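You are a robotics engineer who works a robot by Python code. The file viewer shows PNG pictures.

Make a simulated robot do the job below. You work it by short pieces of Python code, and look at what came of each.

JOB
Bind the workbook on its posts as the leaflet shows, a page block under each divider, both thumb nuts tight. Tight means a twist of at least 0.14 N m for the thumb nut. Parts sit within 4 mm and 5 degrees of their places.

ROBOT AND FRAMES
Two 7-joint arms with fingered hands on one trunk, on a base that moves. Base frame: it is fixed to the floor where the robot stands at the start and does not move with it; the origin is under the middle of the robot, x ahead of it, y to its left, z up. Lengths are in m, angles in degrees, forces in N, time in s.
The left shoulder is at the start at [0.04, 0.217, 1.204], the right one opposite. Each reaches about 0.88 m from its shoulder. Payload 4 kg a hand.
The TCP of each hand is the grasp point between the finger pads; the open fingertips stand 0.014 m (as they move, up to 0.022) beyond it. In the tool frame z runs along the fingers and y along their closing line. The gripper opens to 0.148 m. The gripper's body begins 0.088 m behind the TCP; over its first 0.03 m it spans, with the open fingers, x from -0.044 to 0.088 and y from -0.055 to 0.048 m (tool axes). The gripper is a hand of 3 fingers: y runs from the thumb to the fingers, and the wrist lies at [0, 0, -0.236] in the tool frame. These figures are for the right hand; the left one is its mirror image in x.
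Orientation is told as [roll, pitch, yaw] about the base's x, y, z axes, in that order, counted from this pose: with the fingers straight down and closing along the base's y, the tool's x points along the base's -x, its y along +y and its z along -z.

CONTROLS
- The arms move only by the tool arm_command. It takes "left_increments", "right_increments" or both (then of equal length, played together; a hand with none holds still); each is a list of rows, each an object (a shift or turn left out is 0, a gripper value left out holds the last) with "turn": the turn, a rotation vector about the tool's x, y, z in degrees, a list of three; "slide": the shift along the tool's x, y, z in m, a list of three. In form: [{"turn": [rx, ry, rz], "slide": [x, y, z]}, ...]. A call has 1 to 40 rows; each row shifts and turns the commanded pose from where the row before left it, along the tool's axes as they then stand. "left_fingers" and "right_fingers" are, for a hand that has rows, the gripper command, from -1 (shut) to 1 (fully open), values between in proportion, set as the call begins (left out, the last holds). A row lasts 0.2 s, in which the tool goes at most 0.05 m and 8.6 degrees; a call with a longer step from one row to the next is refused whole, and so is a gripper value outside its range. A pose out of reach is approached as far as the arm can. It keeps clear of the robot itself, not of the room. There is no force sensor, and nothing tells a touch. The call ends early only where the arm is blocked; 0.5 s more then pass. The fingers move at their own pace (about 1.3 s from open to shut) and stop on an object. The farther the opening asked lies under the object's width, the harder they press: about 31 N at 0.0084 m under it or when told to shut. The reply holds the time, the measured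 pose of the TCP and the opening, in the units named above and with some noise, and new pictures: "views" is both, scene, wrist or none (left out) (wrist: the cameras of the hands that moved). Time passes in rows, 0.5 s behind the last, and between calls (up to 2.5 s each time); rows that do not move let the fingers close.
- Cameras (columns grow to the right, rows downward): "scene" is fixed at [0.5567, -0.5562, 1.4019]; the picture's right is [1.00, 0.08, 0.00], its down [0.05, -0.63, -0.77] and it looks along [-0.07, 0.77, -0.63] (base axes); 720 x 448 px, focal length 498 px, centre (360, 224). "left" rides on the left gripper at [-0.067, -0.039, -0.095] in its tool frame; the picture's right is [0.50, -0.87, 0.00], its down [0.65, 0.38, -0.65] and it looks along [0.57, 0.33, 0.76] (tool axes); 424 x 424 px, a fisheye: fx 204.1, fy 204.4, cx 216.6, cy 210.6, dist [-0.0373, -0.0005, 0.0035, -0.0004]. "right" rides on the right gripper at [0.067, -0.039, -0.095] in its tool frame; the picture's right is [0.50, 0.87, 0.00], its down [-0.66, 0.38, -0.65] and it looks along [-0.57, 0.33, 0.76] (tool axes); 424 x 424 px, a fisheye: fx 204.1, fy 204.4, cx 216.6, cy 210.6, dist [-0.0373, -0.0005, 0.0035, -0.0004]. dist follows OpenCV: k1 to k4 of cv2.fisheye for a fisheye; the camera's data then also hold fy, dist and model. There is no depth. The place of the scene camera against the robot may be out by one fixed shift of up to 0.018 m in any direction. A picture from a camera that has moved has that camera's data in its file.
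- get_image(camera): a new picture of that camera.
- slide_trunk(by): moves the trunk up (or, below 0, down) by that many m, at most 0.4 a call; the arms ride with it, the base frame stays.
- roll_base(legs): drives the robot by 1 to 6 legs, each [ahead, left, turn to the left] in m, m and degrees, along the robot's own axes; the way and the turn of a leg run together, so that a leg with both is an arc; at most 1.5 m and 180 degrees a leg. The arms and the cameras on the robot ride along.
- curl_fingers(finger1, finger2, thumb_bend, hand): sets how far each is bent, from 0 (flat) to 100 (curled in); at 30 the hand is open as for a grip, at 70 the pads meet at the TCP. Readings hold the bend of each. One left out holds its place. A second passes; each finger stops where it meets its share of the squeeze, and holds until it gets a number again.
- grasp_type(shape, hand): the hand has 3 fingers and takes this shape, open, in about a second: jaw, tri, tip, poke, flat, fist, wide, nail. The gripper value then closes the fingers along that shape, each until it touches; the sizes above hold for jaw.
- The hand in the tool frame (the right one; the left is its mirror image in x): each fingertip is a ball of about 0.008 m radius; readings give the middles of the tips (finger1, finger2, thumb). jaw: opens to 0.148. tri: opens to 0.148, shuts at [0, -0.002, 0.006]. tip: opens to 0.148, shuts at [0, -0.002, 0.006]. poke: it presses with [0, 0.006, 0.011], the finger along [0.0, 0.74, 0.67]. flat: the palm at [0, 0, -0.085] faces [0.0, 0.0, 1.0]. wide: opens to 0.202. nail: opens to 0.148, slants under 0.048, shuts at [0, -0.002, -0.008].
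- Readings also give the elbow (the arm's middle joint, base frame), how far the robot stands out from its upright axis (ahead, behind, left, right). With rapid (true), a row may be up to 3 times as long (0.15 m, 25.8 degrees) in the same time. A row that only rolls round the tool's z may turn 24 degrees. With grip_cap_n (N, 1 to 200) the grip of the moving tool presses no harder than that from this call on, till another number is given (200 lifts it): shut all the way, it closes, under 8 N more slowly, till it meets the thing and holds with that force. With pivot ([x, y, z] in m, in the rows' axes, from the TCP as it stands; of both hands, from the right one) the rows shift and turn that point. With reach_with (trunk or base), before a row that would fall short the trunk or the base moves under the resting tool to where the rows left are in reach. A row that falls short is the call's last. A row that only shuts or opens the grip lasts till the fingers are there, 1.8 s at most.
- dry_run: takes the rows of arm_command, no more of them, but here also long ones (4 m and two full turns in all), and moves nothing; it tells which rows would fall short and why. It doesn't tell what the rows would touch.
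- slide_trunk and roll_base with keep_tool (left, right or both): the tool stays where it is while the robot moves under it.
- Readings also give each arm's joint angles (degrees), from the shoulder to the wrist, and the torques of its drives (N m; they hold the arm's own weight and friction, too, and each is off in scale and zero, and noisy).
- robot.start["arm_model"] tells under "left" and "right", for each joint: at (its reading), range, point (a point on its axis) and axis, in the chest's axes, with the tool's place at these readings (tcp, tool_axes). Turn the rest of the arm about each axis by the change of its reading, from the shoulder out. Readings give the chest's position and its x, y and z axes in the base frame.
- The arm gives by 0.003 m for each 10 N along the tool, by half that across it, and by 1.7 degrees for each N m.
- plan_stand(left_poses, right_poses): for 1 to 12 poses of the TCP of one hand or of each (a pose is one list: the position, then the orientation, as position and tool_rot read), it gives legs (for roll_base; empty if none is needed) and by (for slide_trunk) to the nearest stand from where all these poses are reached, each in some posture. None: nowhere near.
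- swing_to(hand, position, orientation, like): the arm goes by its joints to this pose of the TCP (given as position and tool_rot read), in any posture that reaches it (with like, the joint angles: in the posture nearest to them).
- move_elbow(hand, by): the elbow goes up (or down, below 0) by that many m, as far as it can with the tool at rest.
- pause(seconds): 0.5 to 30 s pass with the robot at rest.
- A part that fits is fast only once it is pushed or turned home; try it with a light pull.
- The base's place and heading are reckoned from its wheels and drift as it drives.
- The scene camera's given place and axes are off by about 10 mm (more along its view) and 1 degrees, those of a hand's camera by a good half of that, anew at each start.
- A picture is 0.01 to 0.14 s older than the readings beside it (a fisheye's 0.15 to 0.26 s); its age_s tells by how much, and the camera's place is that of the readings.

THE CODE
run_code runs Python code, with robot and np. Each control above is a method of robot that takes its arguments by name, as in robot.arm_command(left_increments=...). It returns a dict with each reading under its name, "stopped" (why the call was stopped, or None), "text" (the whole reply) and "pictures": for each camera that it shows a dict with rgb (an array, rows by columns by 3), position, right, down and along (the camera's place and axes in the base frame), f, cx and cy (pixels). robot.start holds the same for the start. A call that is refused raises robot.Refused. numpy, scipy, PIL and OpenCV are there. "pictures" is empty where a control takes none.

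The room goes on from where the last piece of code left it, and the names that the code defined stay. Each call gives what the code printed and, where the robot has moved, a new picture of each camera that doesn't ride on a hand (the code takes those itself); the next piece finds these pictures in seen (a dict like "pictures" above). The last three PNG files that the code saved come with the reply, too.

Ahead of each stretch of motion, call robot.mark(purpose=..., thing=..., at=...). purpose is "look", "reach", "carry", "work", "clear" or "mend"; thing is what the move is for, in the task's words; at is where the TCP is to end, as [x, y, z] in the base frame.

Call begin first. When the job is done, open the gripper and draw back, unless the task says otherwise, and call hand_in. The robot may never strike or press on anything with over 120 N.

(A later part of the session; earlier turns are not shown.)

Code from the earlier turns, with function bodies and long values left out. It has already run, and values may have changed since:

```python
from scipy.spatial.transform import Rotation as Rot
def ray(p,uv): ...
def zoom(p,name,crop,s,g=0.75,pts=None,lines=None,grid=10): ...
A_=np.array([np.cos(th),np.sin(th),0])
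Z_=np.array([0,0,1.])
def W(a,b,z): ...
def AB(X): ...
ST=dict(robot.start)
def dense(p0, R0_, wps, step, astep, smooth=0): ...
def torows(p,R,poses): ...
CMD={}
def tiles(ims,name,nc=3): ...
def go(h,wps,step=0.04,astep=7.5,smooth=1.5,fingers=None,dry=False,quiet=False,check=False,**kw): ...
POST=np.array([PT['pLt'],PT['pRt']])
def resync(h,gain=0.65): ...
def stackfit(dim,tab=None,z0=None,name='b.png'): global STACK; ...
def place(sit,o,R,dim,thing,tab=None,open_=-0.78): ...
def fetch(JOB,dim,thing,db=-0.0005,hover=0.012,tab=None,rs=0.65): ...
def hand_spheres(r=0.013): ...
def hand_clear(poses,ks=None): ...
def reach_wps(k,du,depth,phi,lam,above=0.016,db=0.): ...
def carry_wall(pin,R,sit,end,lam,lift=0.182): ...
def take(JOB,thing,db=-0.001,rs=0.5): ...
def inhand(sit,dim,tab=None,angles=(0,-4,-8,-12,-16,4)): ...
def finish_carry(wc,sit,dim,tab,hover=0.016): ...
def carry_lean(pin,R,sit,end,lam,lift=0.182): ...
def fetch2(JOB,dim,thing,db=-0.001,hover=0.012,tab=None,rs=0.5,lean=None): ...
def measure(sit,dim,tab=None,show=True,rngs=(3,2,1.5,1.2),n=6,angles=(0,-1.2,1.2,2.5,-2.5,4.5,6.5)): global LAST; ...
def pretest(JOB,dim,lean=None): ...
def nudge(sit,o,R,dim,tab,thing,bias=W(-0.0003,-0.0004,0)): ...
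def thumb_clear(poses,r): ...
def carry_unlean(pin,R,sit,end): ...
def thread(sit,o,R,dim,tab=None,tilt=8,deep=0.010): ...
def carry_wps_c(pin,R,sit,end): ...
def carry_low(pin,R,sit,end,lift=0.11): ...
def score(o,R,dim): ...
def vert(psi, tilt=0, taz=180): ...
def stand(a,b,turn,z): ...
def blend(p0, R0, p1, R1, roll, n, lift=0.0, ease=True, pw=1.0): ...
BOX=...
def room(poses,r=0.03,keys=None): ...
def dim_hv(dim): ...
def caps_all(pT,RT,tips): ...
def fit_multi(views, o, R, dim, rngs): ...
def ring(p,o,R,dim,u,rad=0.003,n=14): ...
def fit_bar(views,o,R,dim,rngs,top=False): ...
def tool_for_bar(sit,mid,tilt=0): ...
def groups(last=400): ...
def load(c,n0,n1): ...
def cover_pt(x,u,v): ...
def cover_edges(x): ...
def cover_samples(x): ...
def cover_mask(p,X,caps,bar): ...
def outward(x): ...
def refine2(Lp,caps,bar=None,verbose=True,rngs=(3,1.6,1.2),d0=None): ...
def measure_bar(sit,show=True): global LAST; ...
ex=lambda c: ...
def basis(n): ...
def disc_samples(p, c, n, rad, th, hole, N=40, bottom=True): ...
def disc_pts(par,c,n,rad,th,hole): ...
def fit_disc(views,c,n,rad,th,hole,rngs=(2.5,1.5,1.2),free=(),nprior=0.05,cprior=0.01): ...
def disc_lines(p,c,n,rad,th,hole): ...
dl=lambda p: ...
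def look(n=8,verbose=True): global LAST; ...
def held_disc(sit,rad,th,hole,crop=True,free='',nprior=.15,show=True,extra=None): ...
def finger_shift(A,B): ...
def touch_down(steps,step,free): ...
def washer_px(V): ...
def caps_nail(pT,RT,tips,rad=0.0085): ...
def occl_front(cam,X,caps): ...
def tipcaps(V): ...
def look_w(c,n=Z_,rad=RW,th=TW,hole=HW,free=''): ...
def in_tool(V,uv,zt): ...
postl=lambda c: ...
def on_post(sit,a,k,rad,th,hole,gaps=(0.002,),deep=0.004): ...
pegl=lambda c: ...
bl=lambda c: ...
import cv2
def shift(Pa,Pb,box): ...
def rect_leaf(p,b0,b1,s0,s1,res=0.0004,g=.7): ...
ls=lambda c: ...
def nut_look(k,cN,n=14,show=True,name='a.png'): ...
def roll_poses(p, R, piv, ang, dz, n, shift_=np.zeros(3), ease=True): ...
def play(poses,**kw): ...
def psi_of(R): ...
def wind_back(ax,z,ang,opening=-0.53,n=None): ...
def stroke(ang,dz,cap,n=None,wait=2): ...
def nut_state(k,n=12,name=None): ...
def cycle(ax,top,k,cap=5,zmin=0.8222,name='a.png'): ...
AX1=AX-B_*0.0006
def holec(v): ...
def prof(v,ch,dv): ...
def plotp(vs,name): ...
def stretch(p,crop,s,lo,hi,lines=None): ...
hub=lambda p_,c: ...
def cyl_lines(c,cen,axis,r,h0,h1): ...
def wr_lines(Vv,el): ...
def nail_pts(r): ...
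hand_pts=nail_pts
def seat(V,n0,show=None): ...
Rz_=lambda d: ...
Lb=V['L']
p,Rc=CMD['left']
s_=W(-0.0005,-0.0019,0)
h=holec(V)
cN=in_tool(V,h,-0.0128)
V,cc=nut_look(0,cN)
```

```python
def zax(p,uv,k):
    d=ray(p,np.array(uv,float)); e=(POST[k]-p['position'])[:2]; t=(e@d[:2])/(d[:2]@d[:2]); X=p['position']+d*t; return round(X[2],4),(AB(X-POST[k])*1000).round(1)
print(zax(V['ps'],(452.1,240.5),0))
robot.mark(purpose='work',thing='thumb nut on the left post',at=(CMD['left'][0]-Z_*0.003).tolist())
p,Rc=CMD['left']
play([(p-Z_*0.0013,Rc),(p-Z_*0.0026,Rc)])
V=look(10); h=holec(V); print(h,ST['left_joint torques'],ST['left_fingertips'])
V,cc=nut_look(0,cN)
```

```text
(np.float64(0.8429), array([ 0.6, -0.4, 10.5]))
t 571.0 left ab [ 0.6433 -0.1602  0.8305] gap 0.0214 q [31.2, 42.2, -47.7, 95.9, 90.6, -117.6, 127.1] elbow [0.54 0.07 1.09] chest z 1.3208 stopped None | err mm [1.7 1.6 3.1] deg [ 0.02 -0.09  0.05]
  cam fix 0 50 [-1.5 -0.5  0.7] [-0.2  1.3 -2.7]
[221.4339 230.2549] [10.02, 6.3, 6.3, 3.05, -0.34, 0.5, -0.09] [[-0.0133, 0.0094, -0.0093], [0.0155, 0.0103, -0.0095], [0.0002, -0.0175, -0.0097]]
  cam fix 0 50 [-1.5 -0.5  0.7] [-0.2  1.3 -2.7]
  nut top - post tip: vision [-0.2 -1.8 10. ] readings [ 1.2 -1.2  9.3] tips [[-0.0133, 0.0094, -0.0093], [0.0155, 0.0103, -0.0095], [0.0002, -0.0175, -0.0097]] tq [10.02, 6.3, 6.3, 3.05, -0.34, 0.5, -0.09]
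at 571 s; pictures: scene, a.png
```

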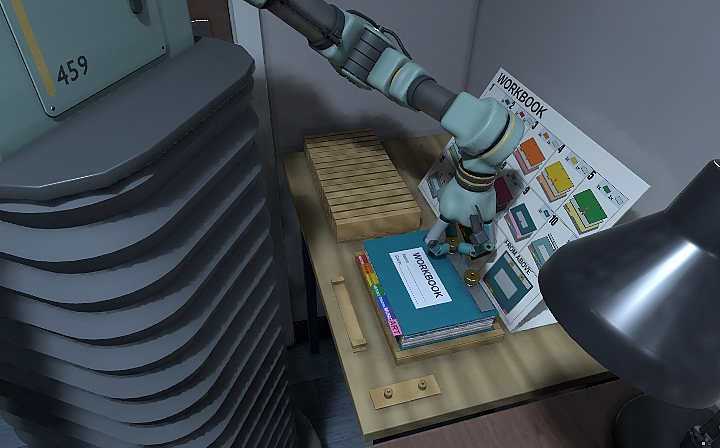

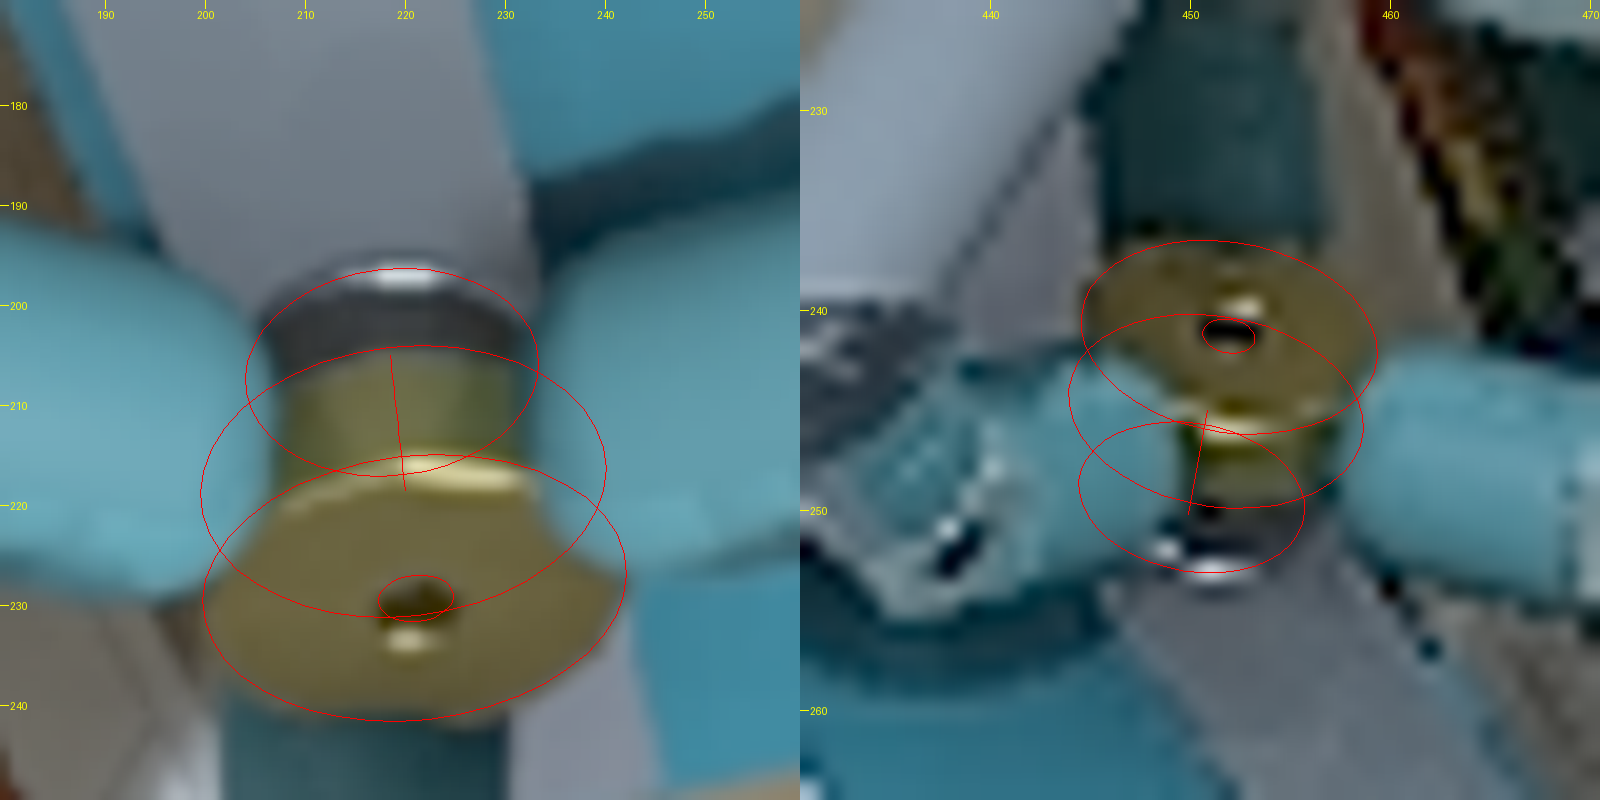

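```python
def vroll(p,R,piv,ang,dz,n):
    c=p+R@piv; w=np.ones(n); w[0]=w[-1]=0.6; s=np.cumsum(w)/w.sum(); out=[]
    for t in s:
        Rt=Rz_(-ang*t)@R; out.append((c-Z_*dz*t-Rt@piv,Rt))
    return out
cN=np.array([0.0019,-0.0003,-0.0120]); p,Rc=CMD['left']
allp=vroll(p,Rc,cN,280,0.0006,34); print(room(allp,0.018))
poses=vroll(p,Rc,cN,140,0.0002,18)
print(robot.dry_run(left_increments=torows(p,Rc,allp))['text'].split('\n')[0])
r=play(poses)
V,cc=nut_look(0,cN); print(holec(V))
```

```text
{'stack': 0.007, 'postL': 0.003, 'postR': 0.022, 'bar': 0.004, 'tray': 0.044, 'nutR': 0.01, 'leaflet': 0.021}
every row is in reach
t 575.2 left ab [ 0.6402 -0.159   0.8288] gap 0.022 q [27.9, 49.6, -52.0, 105.8, 76.8, -98.0, -15.4] elbow [0.53 0.12 1.1 ] chest z 1.3205 stopped None | err mm [-0.6  2.1  1.6] deg [-0.3   0.08  0.03]
  cam fix 0 54 [-1.5 -1.3  1.8] [1.3 2.6 4.7]
  nut top - post tip: vision [-0.1  0.5  8.5] readings [1.2 1.4 7. ] tips [[-0.0135, 0.0083, -0.0097], [0.0151, 0.0104, -0.0089], [0.0002, -0.0175, -0.0097]] tq [9.96, 9.97, 6.51, 2.85, -0.56, 0.25, -0.12]
[220.1389 230.886 ]
at 575 s; pictures: scene, a.png
```

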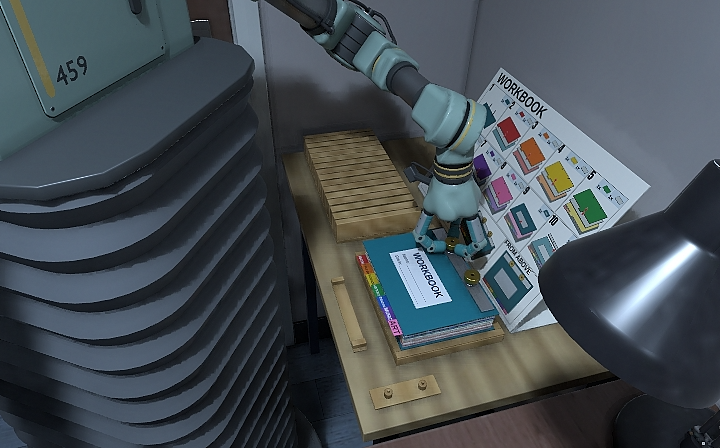

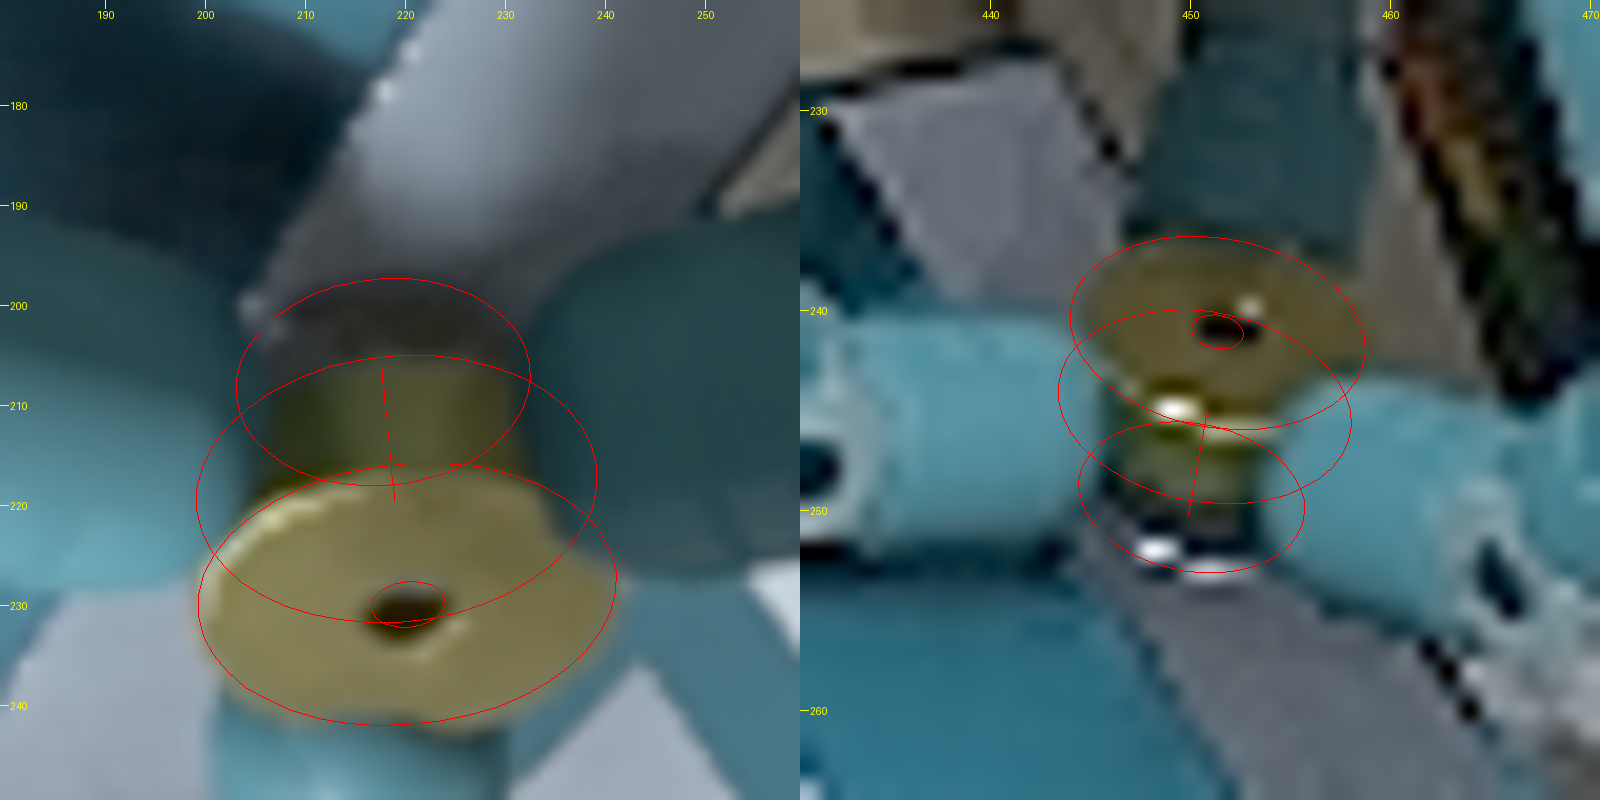

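```python
p,Rc=CMD['left']
r=play(vroll(p,Rc,cN,140,0.0003,18)); print(ST['left_joint torques'])
Vb=look(10,False)
p,Rc=CMD['left']
go('left',[(p+Z_*0.0045,Rc)],step=0.0025,smooth=0); print(ST['left_joint torques'])
V=look(10,False); print(holec(Vb),holec(V))
def sshift(Pa,Pb,box):
    try: return shift(Pa,Pb,box)
    except cv2.error: return None
print('nut in scene',sshift(Vb['S'],V['S'],(446,237,458,246)),'hand in scene',sshift(Vb['S'],V['S'],(440,185,480,215)))
tiles([zoom(v['ps'],None,(432,225,472,262),20,.7,grid=5) for v in (Vb,V)],'a.png',2)
```

```text
t 579.5 left ab [ 0.6428 -0.1584  0.8281] gap 0.0218 q [36.9, 49.9, -58.9, 95.7, 92.7, -96.8, -162.4] elbow [0.56 0.1  1.13] chest z 1.3206 stopped None | err mm [0.8 2.7 1.2] deg [ 0.11 -0.09  0.05]
[11.51, 7.32, 6.9, 2.93, -0.2, 0.32, -0.09]
t 580.2 left ab [ 0.6431 -0.1594  0.8288] gap 0.0215 q [37.0, 50.1, -59.0, 96.1, 92.8, -97.0, -162.3] elbow [0.56 0.1  1.12] chest z 1.3198 stopped None | err mm [ 1.1  1.8 -2.6] deg [ 0.12 -0.19  0.15]
[12.72, 9.5, 8.3, 3.81, -0.02, 0.32, 0.0]
[219.5297 230.5293] [220.736  230.3128]
nut in scene [-0.02 -0.02  0.98] hand in scene [-0.15 -0.43  0.97]
at 580 s; pictures: scene, a.png
```

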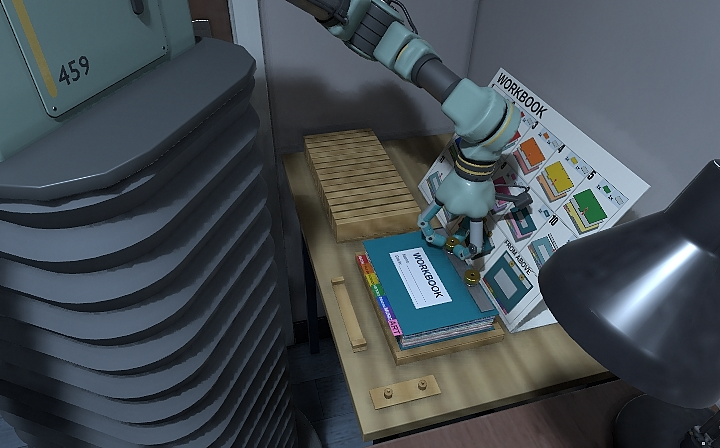

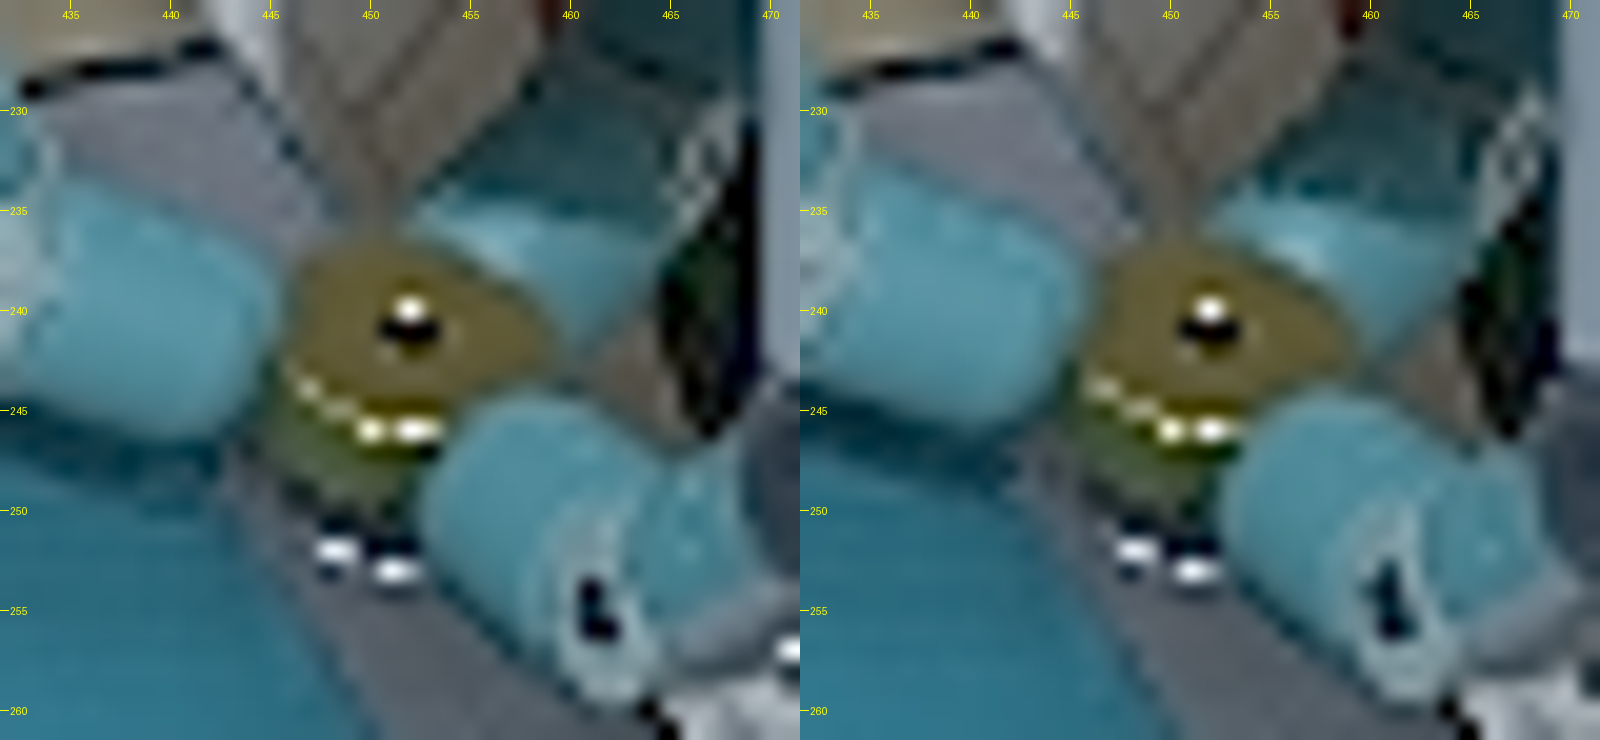

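```python
p,Rc=CMD['left']; c=p+Rc@cN; print(AB(c).round(4))
AX0=W(0.6405,-0.1611,0)*0.6+c*[1,1,0]*0.4; print(AB(AX0))
top=0.8418
psi=psi_of(Rc); Ru=vert(psi); pu=np.array([AX0[0],AX0[1],top-0.0122])
print(psi,np.degrees(Rot.from_matrix(Ru@Rc.T).magnitude()))
poses=[(p,Rc),(pu,Ru)]+roll_poses(pu,Ru,np.zeros(3),-322,0,15)
play(poses,left_fingers=-0.53)
V=nut_state(0,name='b.png'); print([l for l in ST['text'].split('\n') if 'allow' in l])
```

```text
[ 0.6414 -0.1613  0.8435]
[ 0.6408 -0.1612  0.    ]
97.05918225269228 6.3002776930415365
t 585.2 left ab [ 0.6408 -0.1599  0.8293] gap 0.0351 q [29.5, 47.0, -49.5, 101.0, 85.2, -105.4, 165.6] elbow [0.54 0.1  1.1 ] chest z 1.3204 stopped None | err mm [ 0.   1.2 -0.3] deg [-0.05 -0.09  0.24]
  hole px [216.6 228.1] top by hand cam 0.8413 | scene px [455. 244.] 0.8364 | TCP z 0.829 0.8307 cmd 0.8296 tips [[-0.022, 0.0127, -0.0082], [0.0223, 0.0131, -0.0081], [0.0001, -0.0251, -0.0097]] tq [11.4, 8.78, 7.18, 3.53, -0.19, 0.05, -0.01]
["left joints allow a turn about the tool's z of: [330.0, 0.0]"]
at 585 s; pictures: scene, b.png
```

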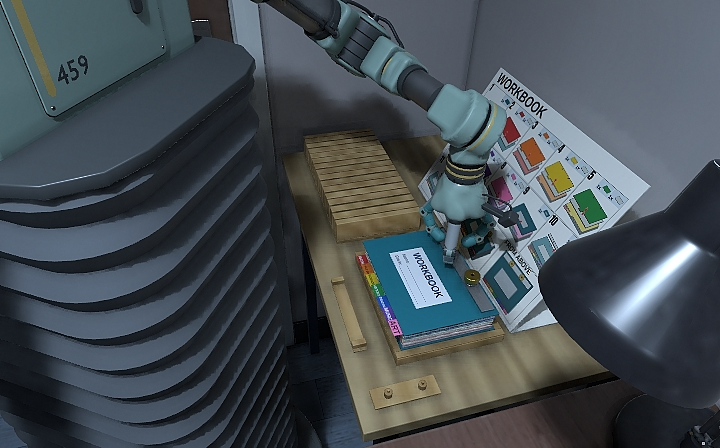

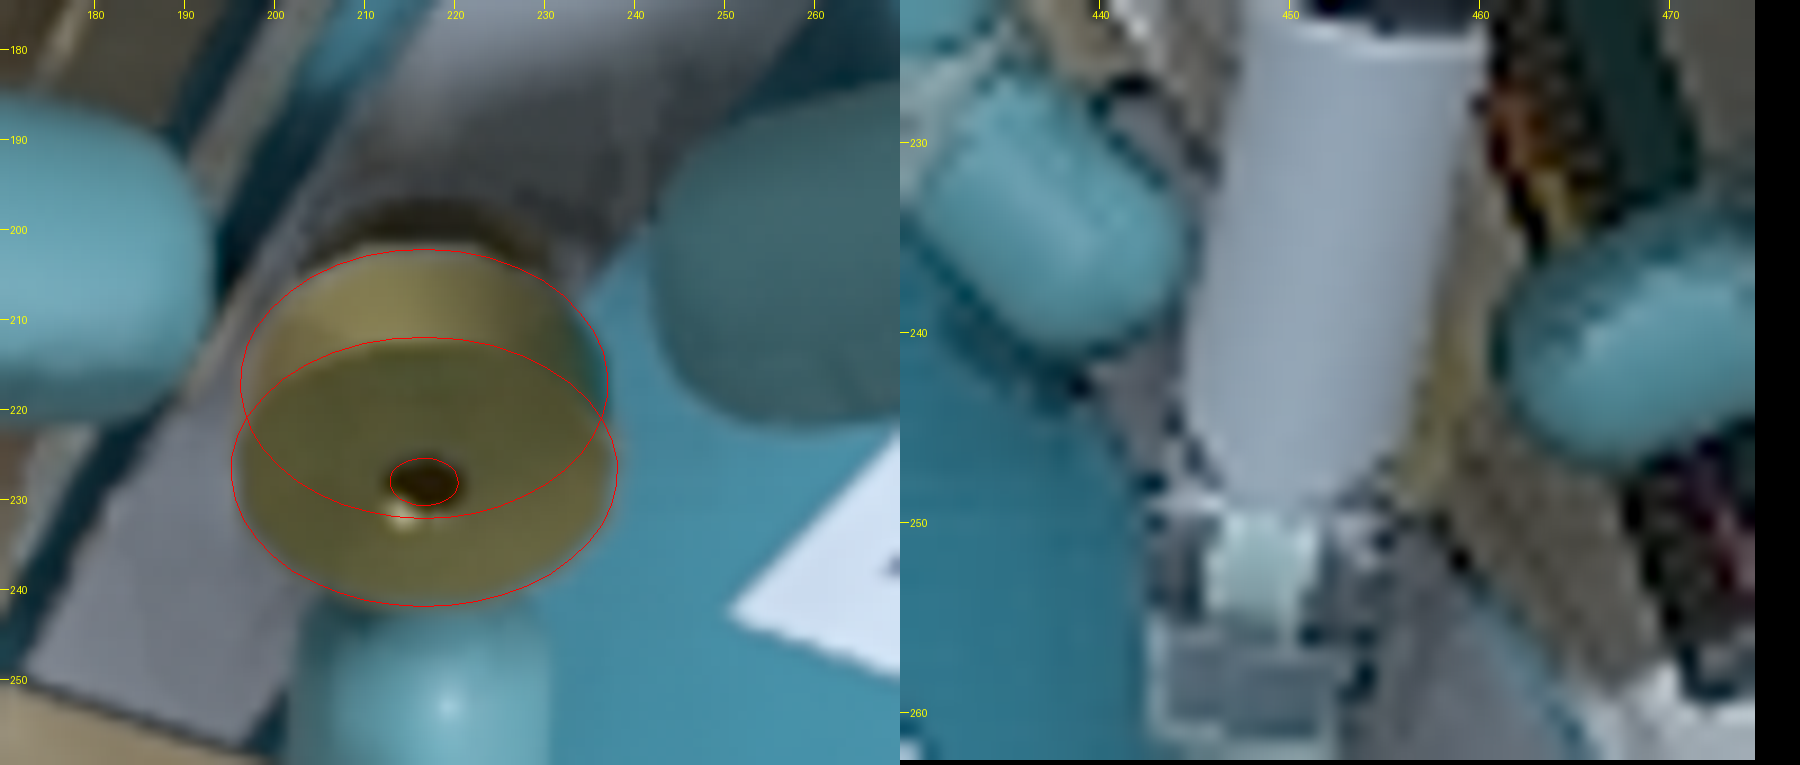

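```python
VeL=[]
stroke(326,0.0007,5,wait=3); V=nut_state(0); VeL.append(V); tq=ST['left_joint torques'][6]
z=CMD['left'][0][2]
for i in range(2):
    if tq<-0.145: print('resistance'); break
    wind_back(AX0,z,326); stroke(326,0.0007,5,wait=3); z=CMD['left'][0][2]
    V=nut_state(0); VeL.append(V); tq=ST['left_joint torques'][6]
tiles([zoom(v['pc'],None,(190,185,246,248),8,.6) for v in VeL]+[zoom(v['ps'],None,(438,230,466,258),16,.7,grid=5) for v in VeL],'a.png',len(VeL))
```

```text
t 589.9 left ab [ 0.6416 -0.159   0.8294] gap 0.0227 q [36.3, 50.2, -60.5, 101.0, 85.8, -98.2, -159.6] elbow [0.55 0.1  1.12] chest z 1.3188 stopped None | err mm [0.8 2.1 0.5] deg [-0.01  0.1   0.14]
  hole px [218.2 227.4] top by hand cam 0.8402 | scene px [451.62 241.64] 0.8402 | TCP z 0.8288 0.8287 cmd 0.8289 tips [[-0.0163, 0.0088, -0.0084], [0.0158, 0.0087, -0.0088], [-0.0004, -0.0202, -0.0091]] tq [12.16, 9.08, 7.87, 3.73, -0.17, 0.26, -0.09]
t 594.6 left ab [ 0.641  -0.1605  0.8309] gap 0.0342 q [30.0, 47.2, -50.0, 100.9, 85.6, -105.2, 165.5] elbow [0.54 0.1  1.1 ] chest z 1.3183 stopped None | err mm [0.1 0.7 2. ] deg [-0.09  0.05  0.04]
t 599.7 left ab [ 0.6424 -0.16    0.8291] gap 0.0222 q [35.4, 49.8, -59.3, 100.8, 85.6, -98.7, -160.0] elbow [0.55 0.1  1.12] chest z 1.3204 stopped None | err mm [1.6 1.2 0.9] deg [0.   0.   0.24]
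  hole px [219.1 226.6] top by hand cam 0.8392 | scene px [452.08 241.48] 0.8408 | TCP z 0.8289 0.8286 cmd 0.8282 tips [[-0.015, 0.0094, -0.0083], [0.0157, 0.009, -0.0084], [-0.0001, -0.0189, -0.0094]] tq [12.61, 8.37, 8.31, 3.62, -0.16, 0.06, -0.1]
t 604.4 left ab [ 0.6421 -0.1598  0.8295] gap 0.0336 q [30.1, 47.4, -50.2, 100.9, 85.7, -104.9, 165.4] elbow [0.54 0.1  1.1 ] chest z 1.3192 stopped None | err mm [1.2 1.3 1.3] deg [-0.03  0.14  0.04]
t 609.3 left ab [ 0.6418 -0.1568  0.8294] gap 0.022 q [35.5, 50.0, -59.4, 100.7, 85.7, -98.1, -160.4] elbow [0.55 0.1  1.12] chest z 1.3202 stopped None | err mm [0.9 4.4 1.9] deg [-0.21  0.19  0.24]
  hole px [219.2 225.4] top by hand cam 0.8387 | scene px [451.89 242.06] 0.8394 | TCP z 0.8288 0.8287 cmd 0.8275 tips [[-0.0145, 0.0088, -0.009], [0.0164, 0.0089, -0.0082], [-0.0001, -0.0194, -0.0078]] tq [12.85, 8.9, 9.02, 3.46, -0.52, 0.52, -0.1]
at 609 s; pictures: scene, a.png
```

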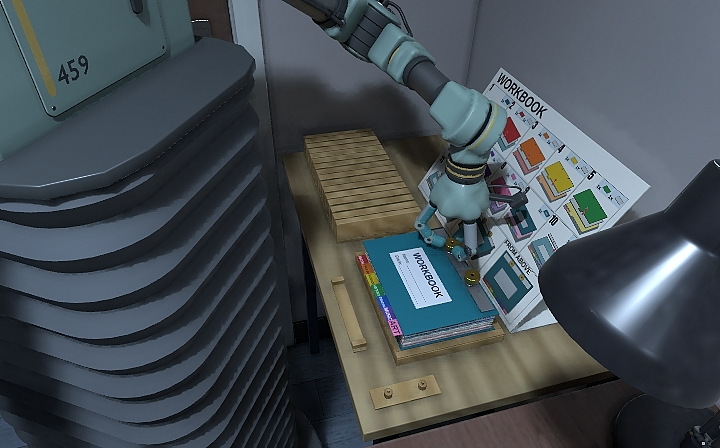

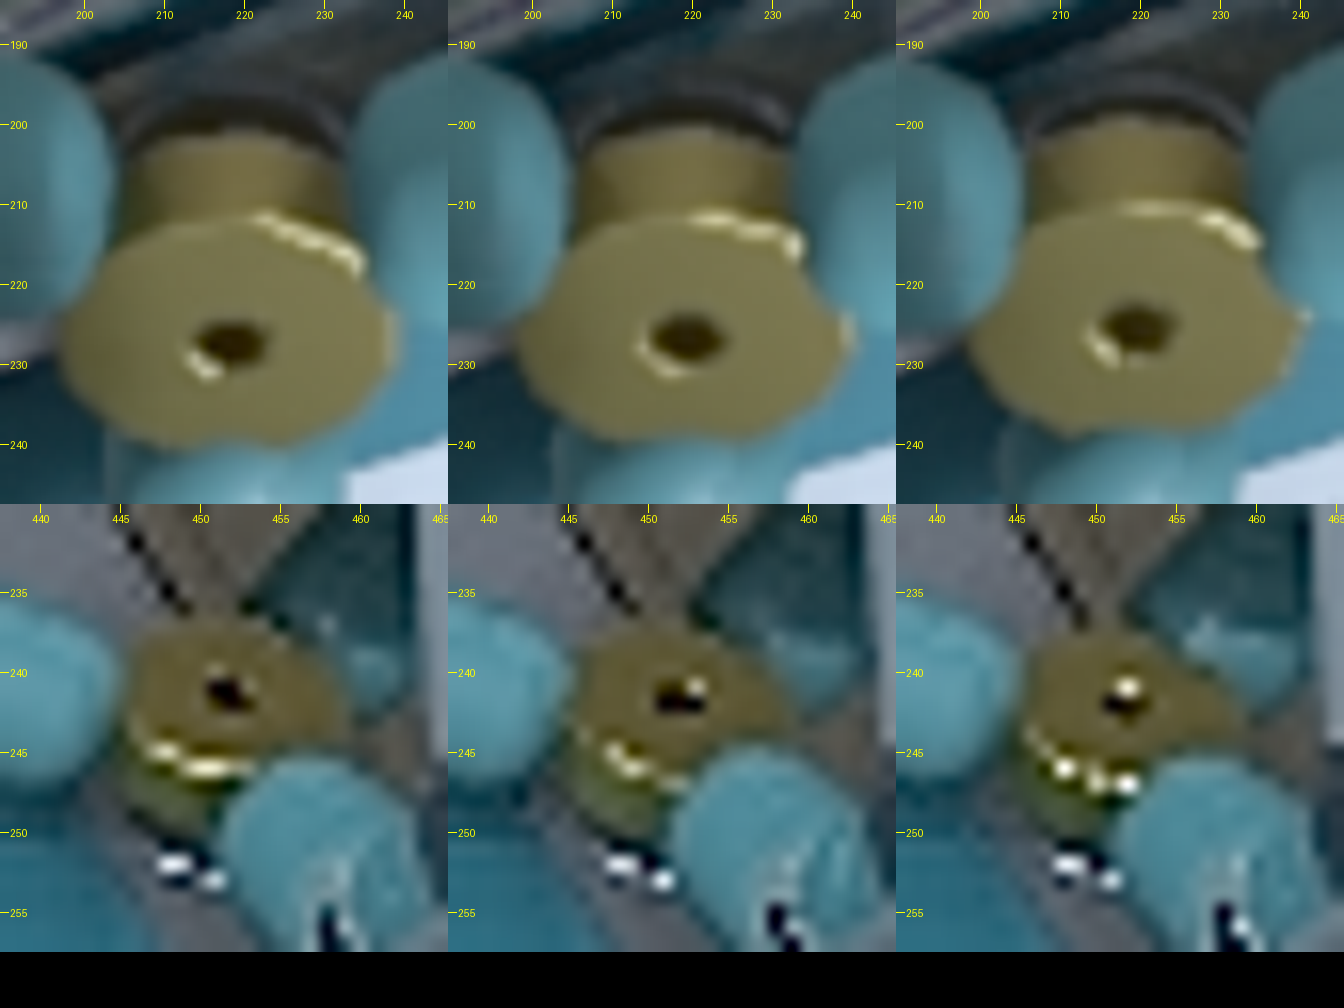

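```python
wind_back(AX0,0.8255,326); V=nut_state(0)
turned=0
r=stroke(70,0.0001,5,n=4,wait=3); turned+=70; print(turned,ST['left_joint torques'],ST['left_fingertips'])
while ST['left_joint torques'][6]>-0.14 and turned<300:
    p,Rc=CMD['left']; r=play(roll_poses(p,Rc,np.zeros(3),62,0.00013,4)); turned+=62; print(turned,ST['left_joint torques'],ST['left_fingertips'])
V=nut_state(0,name='a.png')
```

```text
t 614.0 left ab [ 0.6435 -0.1592  0.8274] gap 0.0344 q [30.0, 47.2, -50.1, 100.4, 85.5, -104.8, 164.9] elbow [0.54 0.1  1.1 ] chest z 1.3198 stopped None | err mm [2.6 2.  1.9] deg [ 0.02  0.22 -0.16]
  hole px [217.7 227.3] top by hand cam 0.8396 | scene px [0. 0.] 1.2973 | TCP z 0.8272 0.8271 cmd 0.8255 tips [[-0.0221, 0.0137, -0.0081], [0.0218, 0.0116, -0.0078], [-0.0004, -0.0261, -0.0075]] tq [11.58, 8.61, 7.41, 3.42, -0.26, 0.17, 0.03]
t 616.5 left ab [ 0.6438 -0.1596  0.8275] gap 0.0223 q [31.2, 47.7, -52.3, 100.4, 85.3, -103.3, 95.3] elbow [0.54 0.1  1.1 ] chest z 1.3188 stopped None | err mm [3.  1.5 2.1] deg [0.02 0.1  0.14]
70 [12.16, 9.15, 7.51, 3.82, 0.08, 0.29, -0.12] [[-0.0159, 0.0088, -0.0075], [0.0157, 0.0088, -0.0076], [-0.0001, -0.0198, -0.0093]]
t 618.0 left ab [ 0.642  -0.1603  0.8279] gap 0.0216 q [32.1, 48.2, -54.0, 100.6, 85.2, -102.0, 33.4] elbow [0.54 0.1  1.11] chest z 1.3211 stopped None | err mm [1.1 0.8 2.6] deg [ 0.    0.   -0.16]
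132 [10.65, 12.1, 7.16, 2.87, -0.33, -0.57, -0.11] [[-0.0148, 0.009, -0.0083], [0.0154, 0.0098, -0.009], [-0.0004, -0.019, -0.0073]]
t 619.6 left ab [ 0.6405 -0.1606  0.827 ] gap 0.0216 q [33.9, 49.1, -57.1, 100.9, 85.2, -100.2, -27.9] elbow [0.55 0.11 1.11] chest z 1.3212 stopped None | err mm [-0.3  0.6  1.9] deg [ 0.14 -0.14  0.14]
194 [12.15, 10.73, 7.6, 2.72, -0.72, -0.6, -0.16] [[-0.0134, 0.01, -0.0079], [0.0159, 0.0089, -0.0066], [0.0002, -0.0187, -0.0089]]
  hole px [219.5 227. ] top by hand cam 0.8382 | scene px [451.75 242.22] 0.839 | TCP z 0.8277 0.828 cmd 0.8251 tips [[-0.0134, 0.01, -0.0079], [0.0159, 0.0089, -0.0066], [0.0002, -0.0187, -0.0089]] tq [12.15, 10.73, 7.6, 2.72, -0.72, -0.6, -0.16]
at 620 s; pictures: scene, a.png
```

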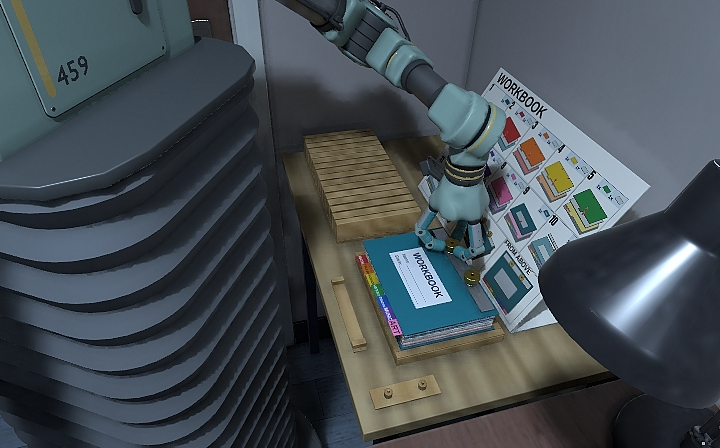

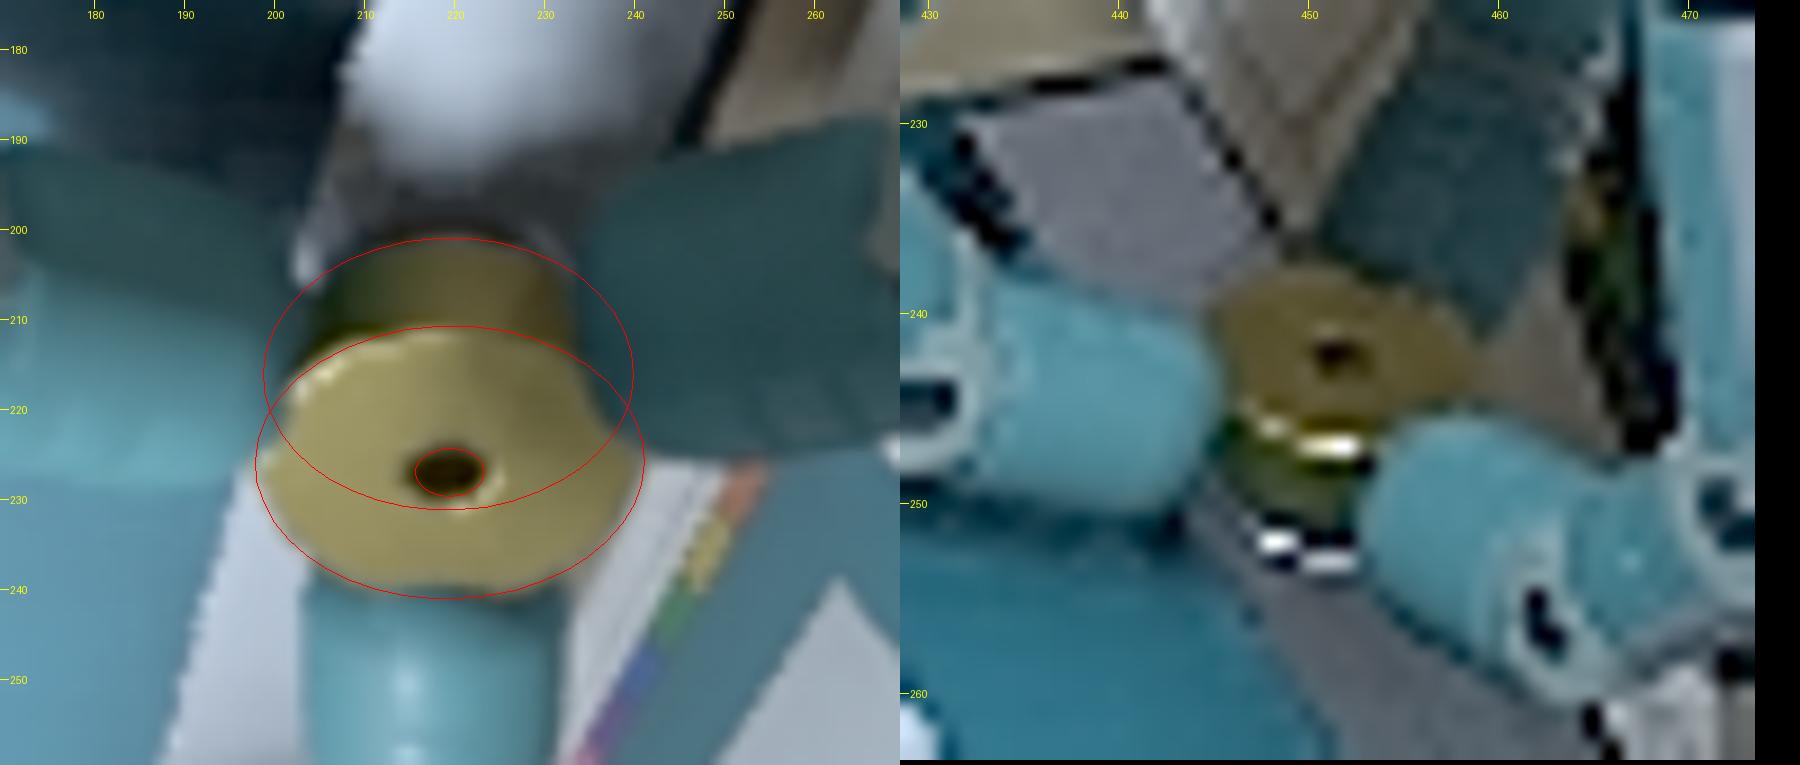

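```python
Vs=[V]; tqs=[]
r=stroke(20,0,18,n=3,wait=1); tqs.append(ST['left_joint torques'][6]); print(ST['left_joint torques'],ST['left_fingertips']); Vs.append(look(8,False))
n_=0
while tqs[-1]>-0.335 and n_<3:
    p,Rc=CMD['left']; r=play(roll_poses(p,Rc,np.zeros(3),15,0,3,ease=False)); tqs.append(ST['left_joint torques'][6]); print(ST['left_joint torques'],ST['left_fingertips']); Vs.append(look(8,False)); n_+=1
print(tqs)
tiles([zoom(v['ps'],None,(438,230,466,258),13,.7,grid=5) for v in Vs]+[zoom(v['pc'],None,(188,192,248,252),6,.6,grid=10) for v in Vs],'a.png',len(Vs))
```

```text
t 621.1 left ab [ 0.6396 -0.1597  0.8259] gap 0.0202 q [33.5, 49.1, -56.6, 101.0, 85.2, -100.4, -47.6] elbow [0.55 0.1  1.11] chest z 1.3191 stopped None | err mm [-1.3  1.5  0.8] deg [ 0.04 -0.09  0.44]
[12.61, 10.85, 7.8, 2.87, -0.86, -0.73, -0.31] [[-0.0129, 0.0101, -0.0089], [0.0152, 0.0072, -0.0099], [0.0002, -0.0187, -0.0089]]
t 622.4 left ab [ 0.6416 -0.1567  0.8272] gap 0.02 q [34.0, 49.4, -57.2, 100.8, 85.3, -99.9, -62.8] elbow [0.55 0.1  1.12] chest z 1.3191 stopped None | err mm [0.8 4.5 2.1] deg [ 0.12 -0.08  0.44]
[13.01, 7.89, 8.4, 3.61, -0.5, 0.23, -0.37] [[-0.015, 0.0035, -0.0102], [0.0168, 0.0081, -0.0084], [-0.0006, -0.0161, -0.0097]]
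[-0.31, -0.37]
at 622 s; pictures: scene, a.png
```

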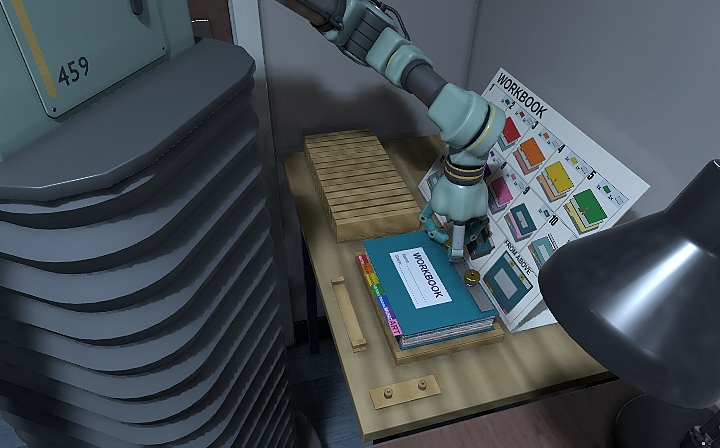

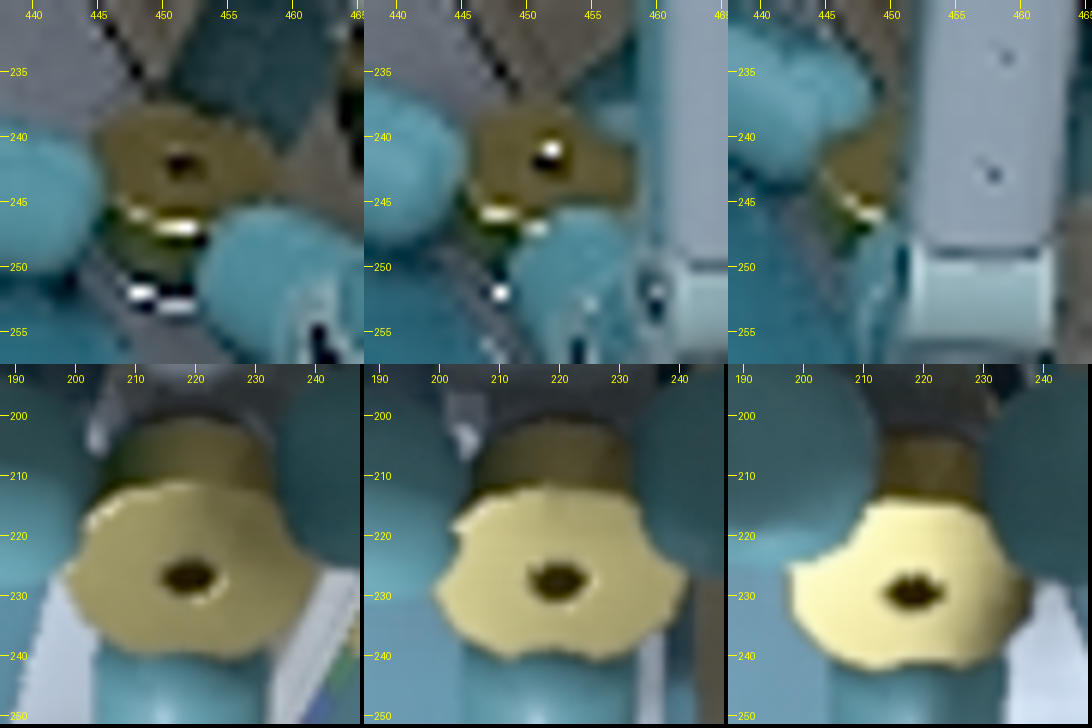

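```python
p,Rc=CMD['left']; psi=psi_of(Rc); print(psi)
Rr=vert(-112); tgt=np.array([AX1[0],AX1[1],0.8258])-A_*0.0005
w=[(p+Z_*0.024,Rc,0.014),(tgt+Z_*0.024,Rr,0.025),(tgt,Rr,0.009)]
poses=[(p,Rc)]+dense(p,Rc,w,0.025,7.5,1.2)
BOX['nutL']=((0.627,-0.174,0.8),(0.653,-0.148,0.839)); print(len(poses))
# nearest approach of the fingers to the two nut heads (as upright cylinders)
def nut_gap(poses,r):
    C,rad=hand_pts(r); out=[]
    for p_,R_ in poses:
        X=p_+C@R_.T; g=[]
        for P_ in POST:
            dr=np.maximum(np.linalg.norm((X-P_)[:,:2],axis=1)-0.0125,0); dz=np.maximum(X[:,2]-0.8387,0); g.append((np.hypot(dr,dz)-rad).min())
        out.append(g)
    return (np.array(out)*1000).round(1)
print(nut_gap(poses,0.0254).T)
assert nut_gap(poses,0.0254).min()>2.5
robot.mark(purpose='reach',thing='thumb nut on the right post, to check its tightness',at=tgt.tolist())
play(poses,left_fingers=-0.53); print(ST['left_joint torques'])
V0=nut_state(1,name='a.png')
```

```text
-169.9408177473077
15
[[ 3.6  3.6  8.6 11.7 11.2 13.4 17.  20.1 24.1 26.8 28.5 27.4 22.8 19.8 19.1]
 [17.  18.1 23.8 23.4 18.4 14.3 11.4 10.3 10.4 10.5 12.4 11.4  5.8  4.1  4.1]]
t 626.8 left ab [ 0.6416 -0.2406  0.8285] gap 0.035 q [40.2, 38.0, -59.9, 93.3, 85.8, -105.5, -0.3] elbow [0.56 0.03 1.1 ] chest z 1.3203 stopped None | err mm [0.6 0.2 2.7] deg [ 0.09 -0.04 -0.1 ]
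[13.01, 5.52, 7.56, 3.65, -0.36, 0.13, -0.07]
  hole px [218.9 225.7] top by hand cam 0.8382 | scene px [471.95 274.25] 0.8392 | TCP z 0.8289 0.8286 cmd 0.8258 tips [[-0.0221, 0.0135, -0.0085], [0.0218, 0.0115, -0.0074], [-0.0006, -0.0247, -0.0079]] tq [13.01, 5.52, 7.56, 3.65, -0.36, 0.13, -0.07]
at 627 s; pictures: scene, a.png
```

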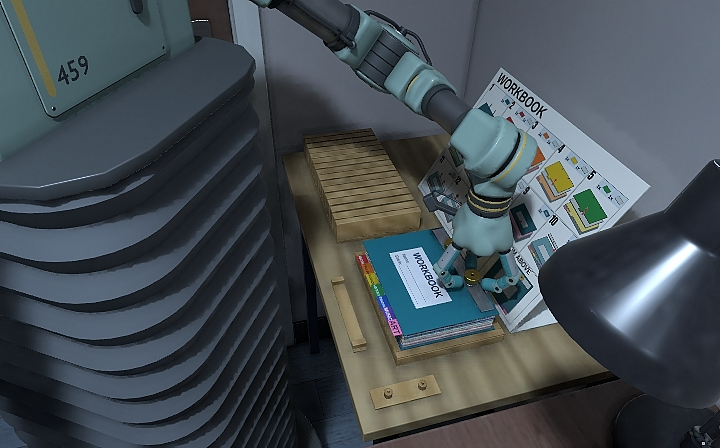

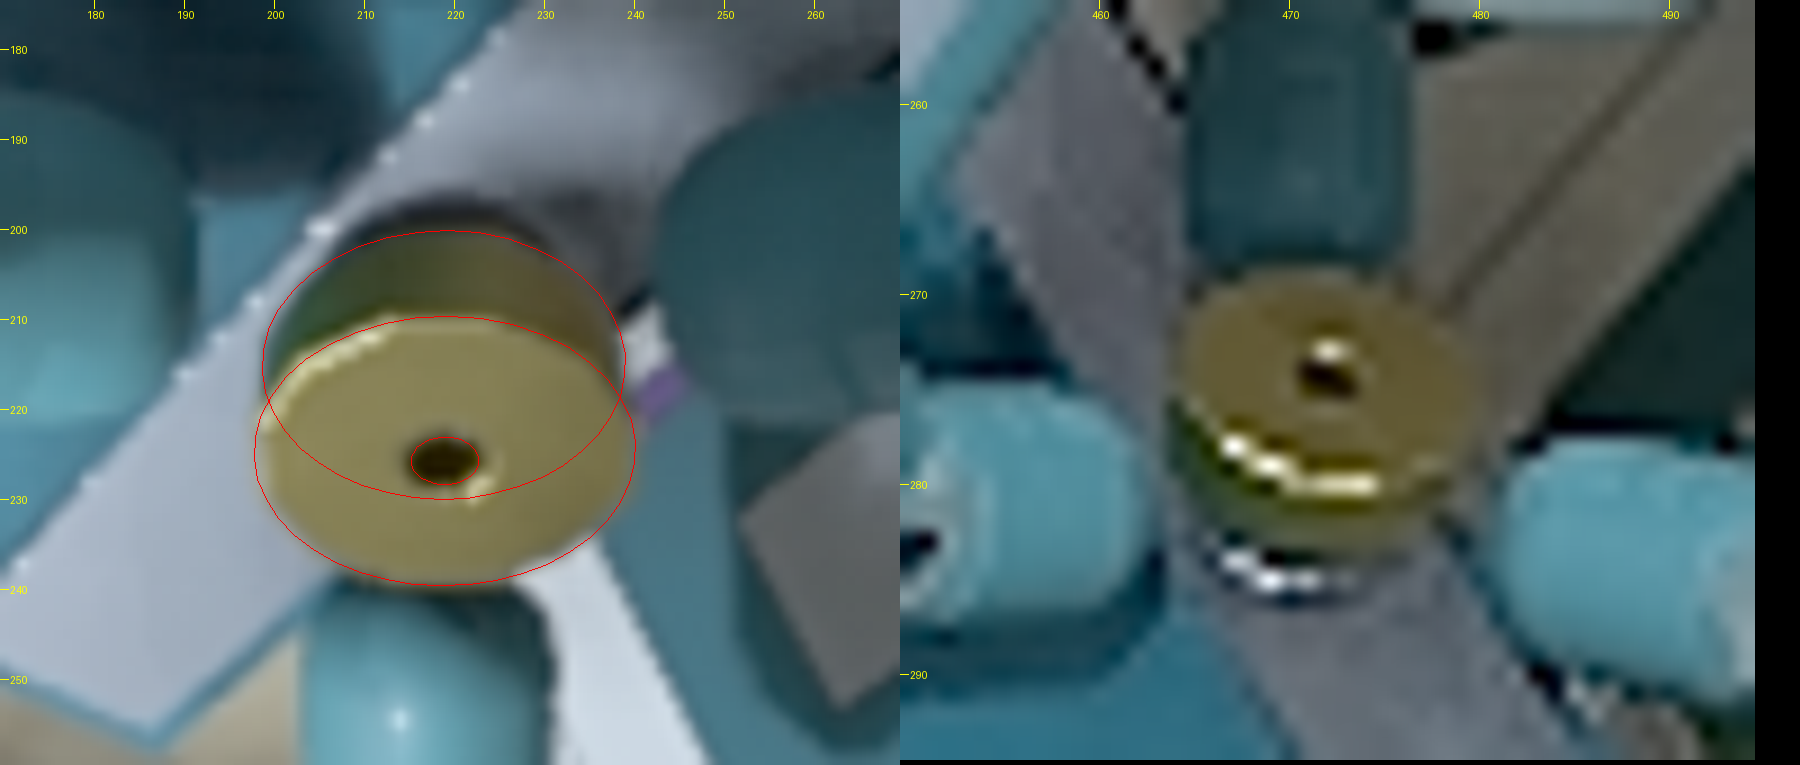

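```python
robot.mark(purpose='work',thing='thumb nut on the right post',at=(CMD['left'][0]-Z_*0.003).tolist())
p,Rc=CMD['left']; play([(p+W(0.0004,0.0003,-0.0016),Rc),(p+W(0.0007,0.0005,-0.0032),Rc)])
r=stroke(20,0,18,n=3,wait=2); print(ST['left_joint torques'],ST['left_fingertips'])
Va=nut_state(1)
tiles([zoom(v['ps'],None,(458,264,486,292),20,.7,grid=5) for v in (V0,Va)]+[zoom(v['pc'],None,(188,192,248,252),9,.6,grid=5) for v in (V0,Va)],'a.png',2)
```

```text
t 627.7 left ab [ 0.6434 -0.2385  0.8255] gap 0.035 q [39.9, 37.9, -59.8, 92.8, 85.4, -105.1, -0.8] elbow [0.56 0.02 1.1 ] chest z 1.3203 stopped None | err mm [1.7 1.7 2.9] deg [ 0.09 -0.04 -0.1 ]
t 630.1 left ab [ 0.6409 -0.2378  0.8248] gap 0.0203 q [40.4, 38.1, -60.8, 92.7, 85.6, -104.3, -20.4] elbow [0.56 0.03 1.1 ] chest z 1.3203 stopped None | err mm [-0.8  2.5  2.2] deg [0.21 0.08 0.5 ]
[15.16, 6.69, 7.8, 3.25, -0.86, -0.58, -0.28] [[-0.0121, 0.0112, -0.0093], [0.0174, 0.0059, -0.0091], [0.0001, -0.0176, -0.0096]]
  hole px [219.  231.7] top by hand cam 0.8386 | scene px [471.63 274.86] 0.8377 | TCP z 0.8252 0.8249 cmd 0.8226 tips [[-0.0121, 0.0112, -0.0093], [0.0174, 0.0059, -0.0091], [0.0001, -0.0176, -0.0096]] tq [15.16, 6.69, 7.8, 3.25, -0.86, -0.58, -0.28]
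at 630 s; pictures: scene, a.png
```

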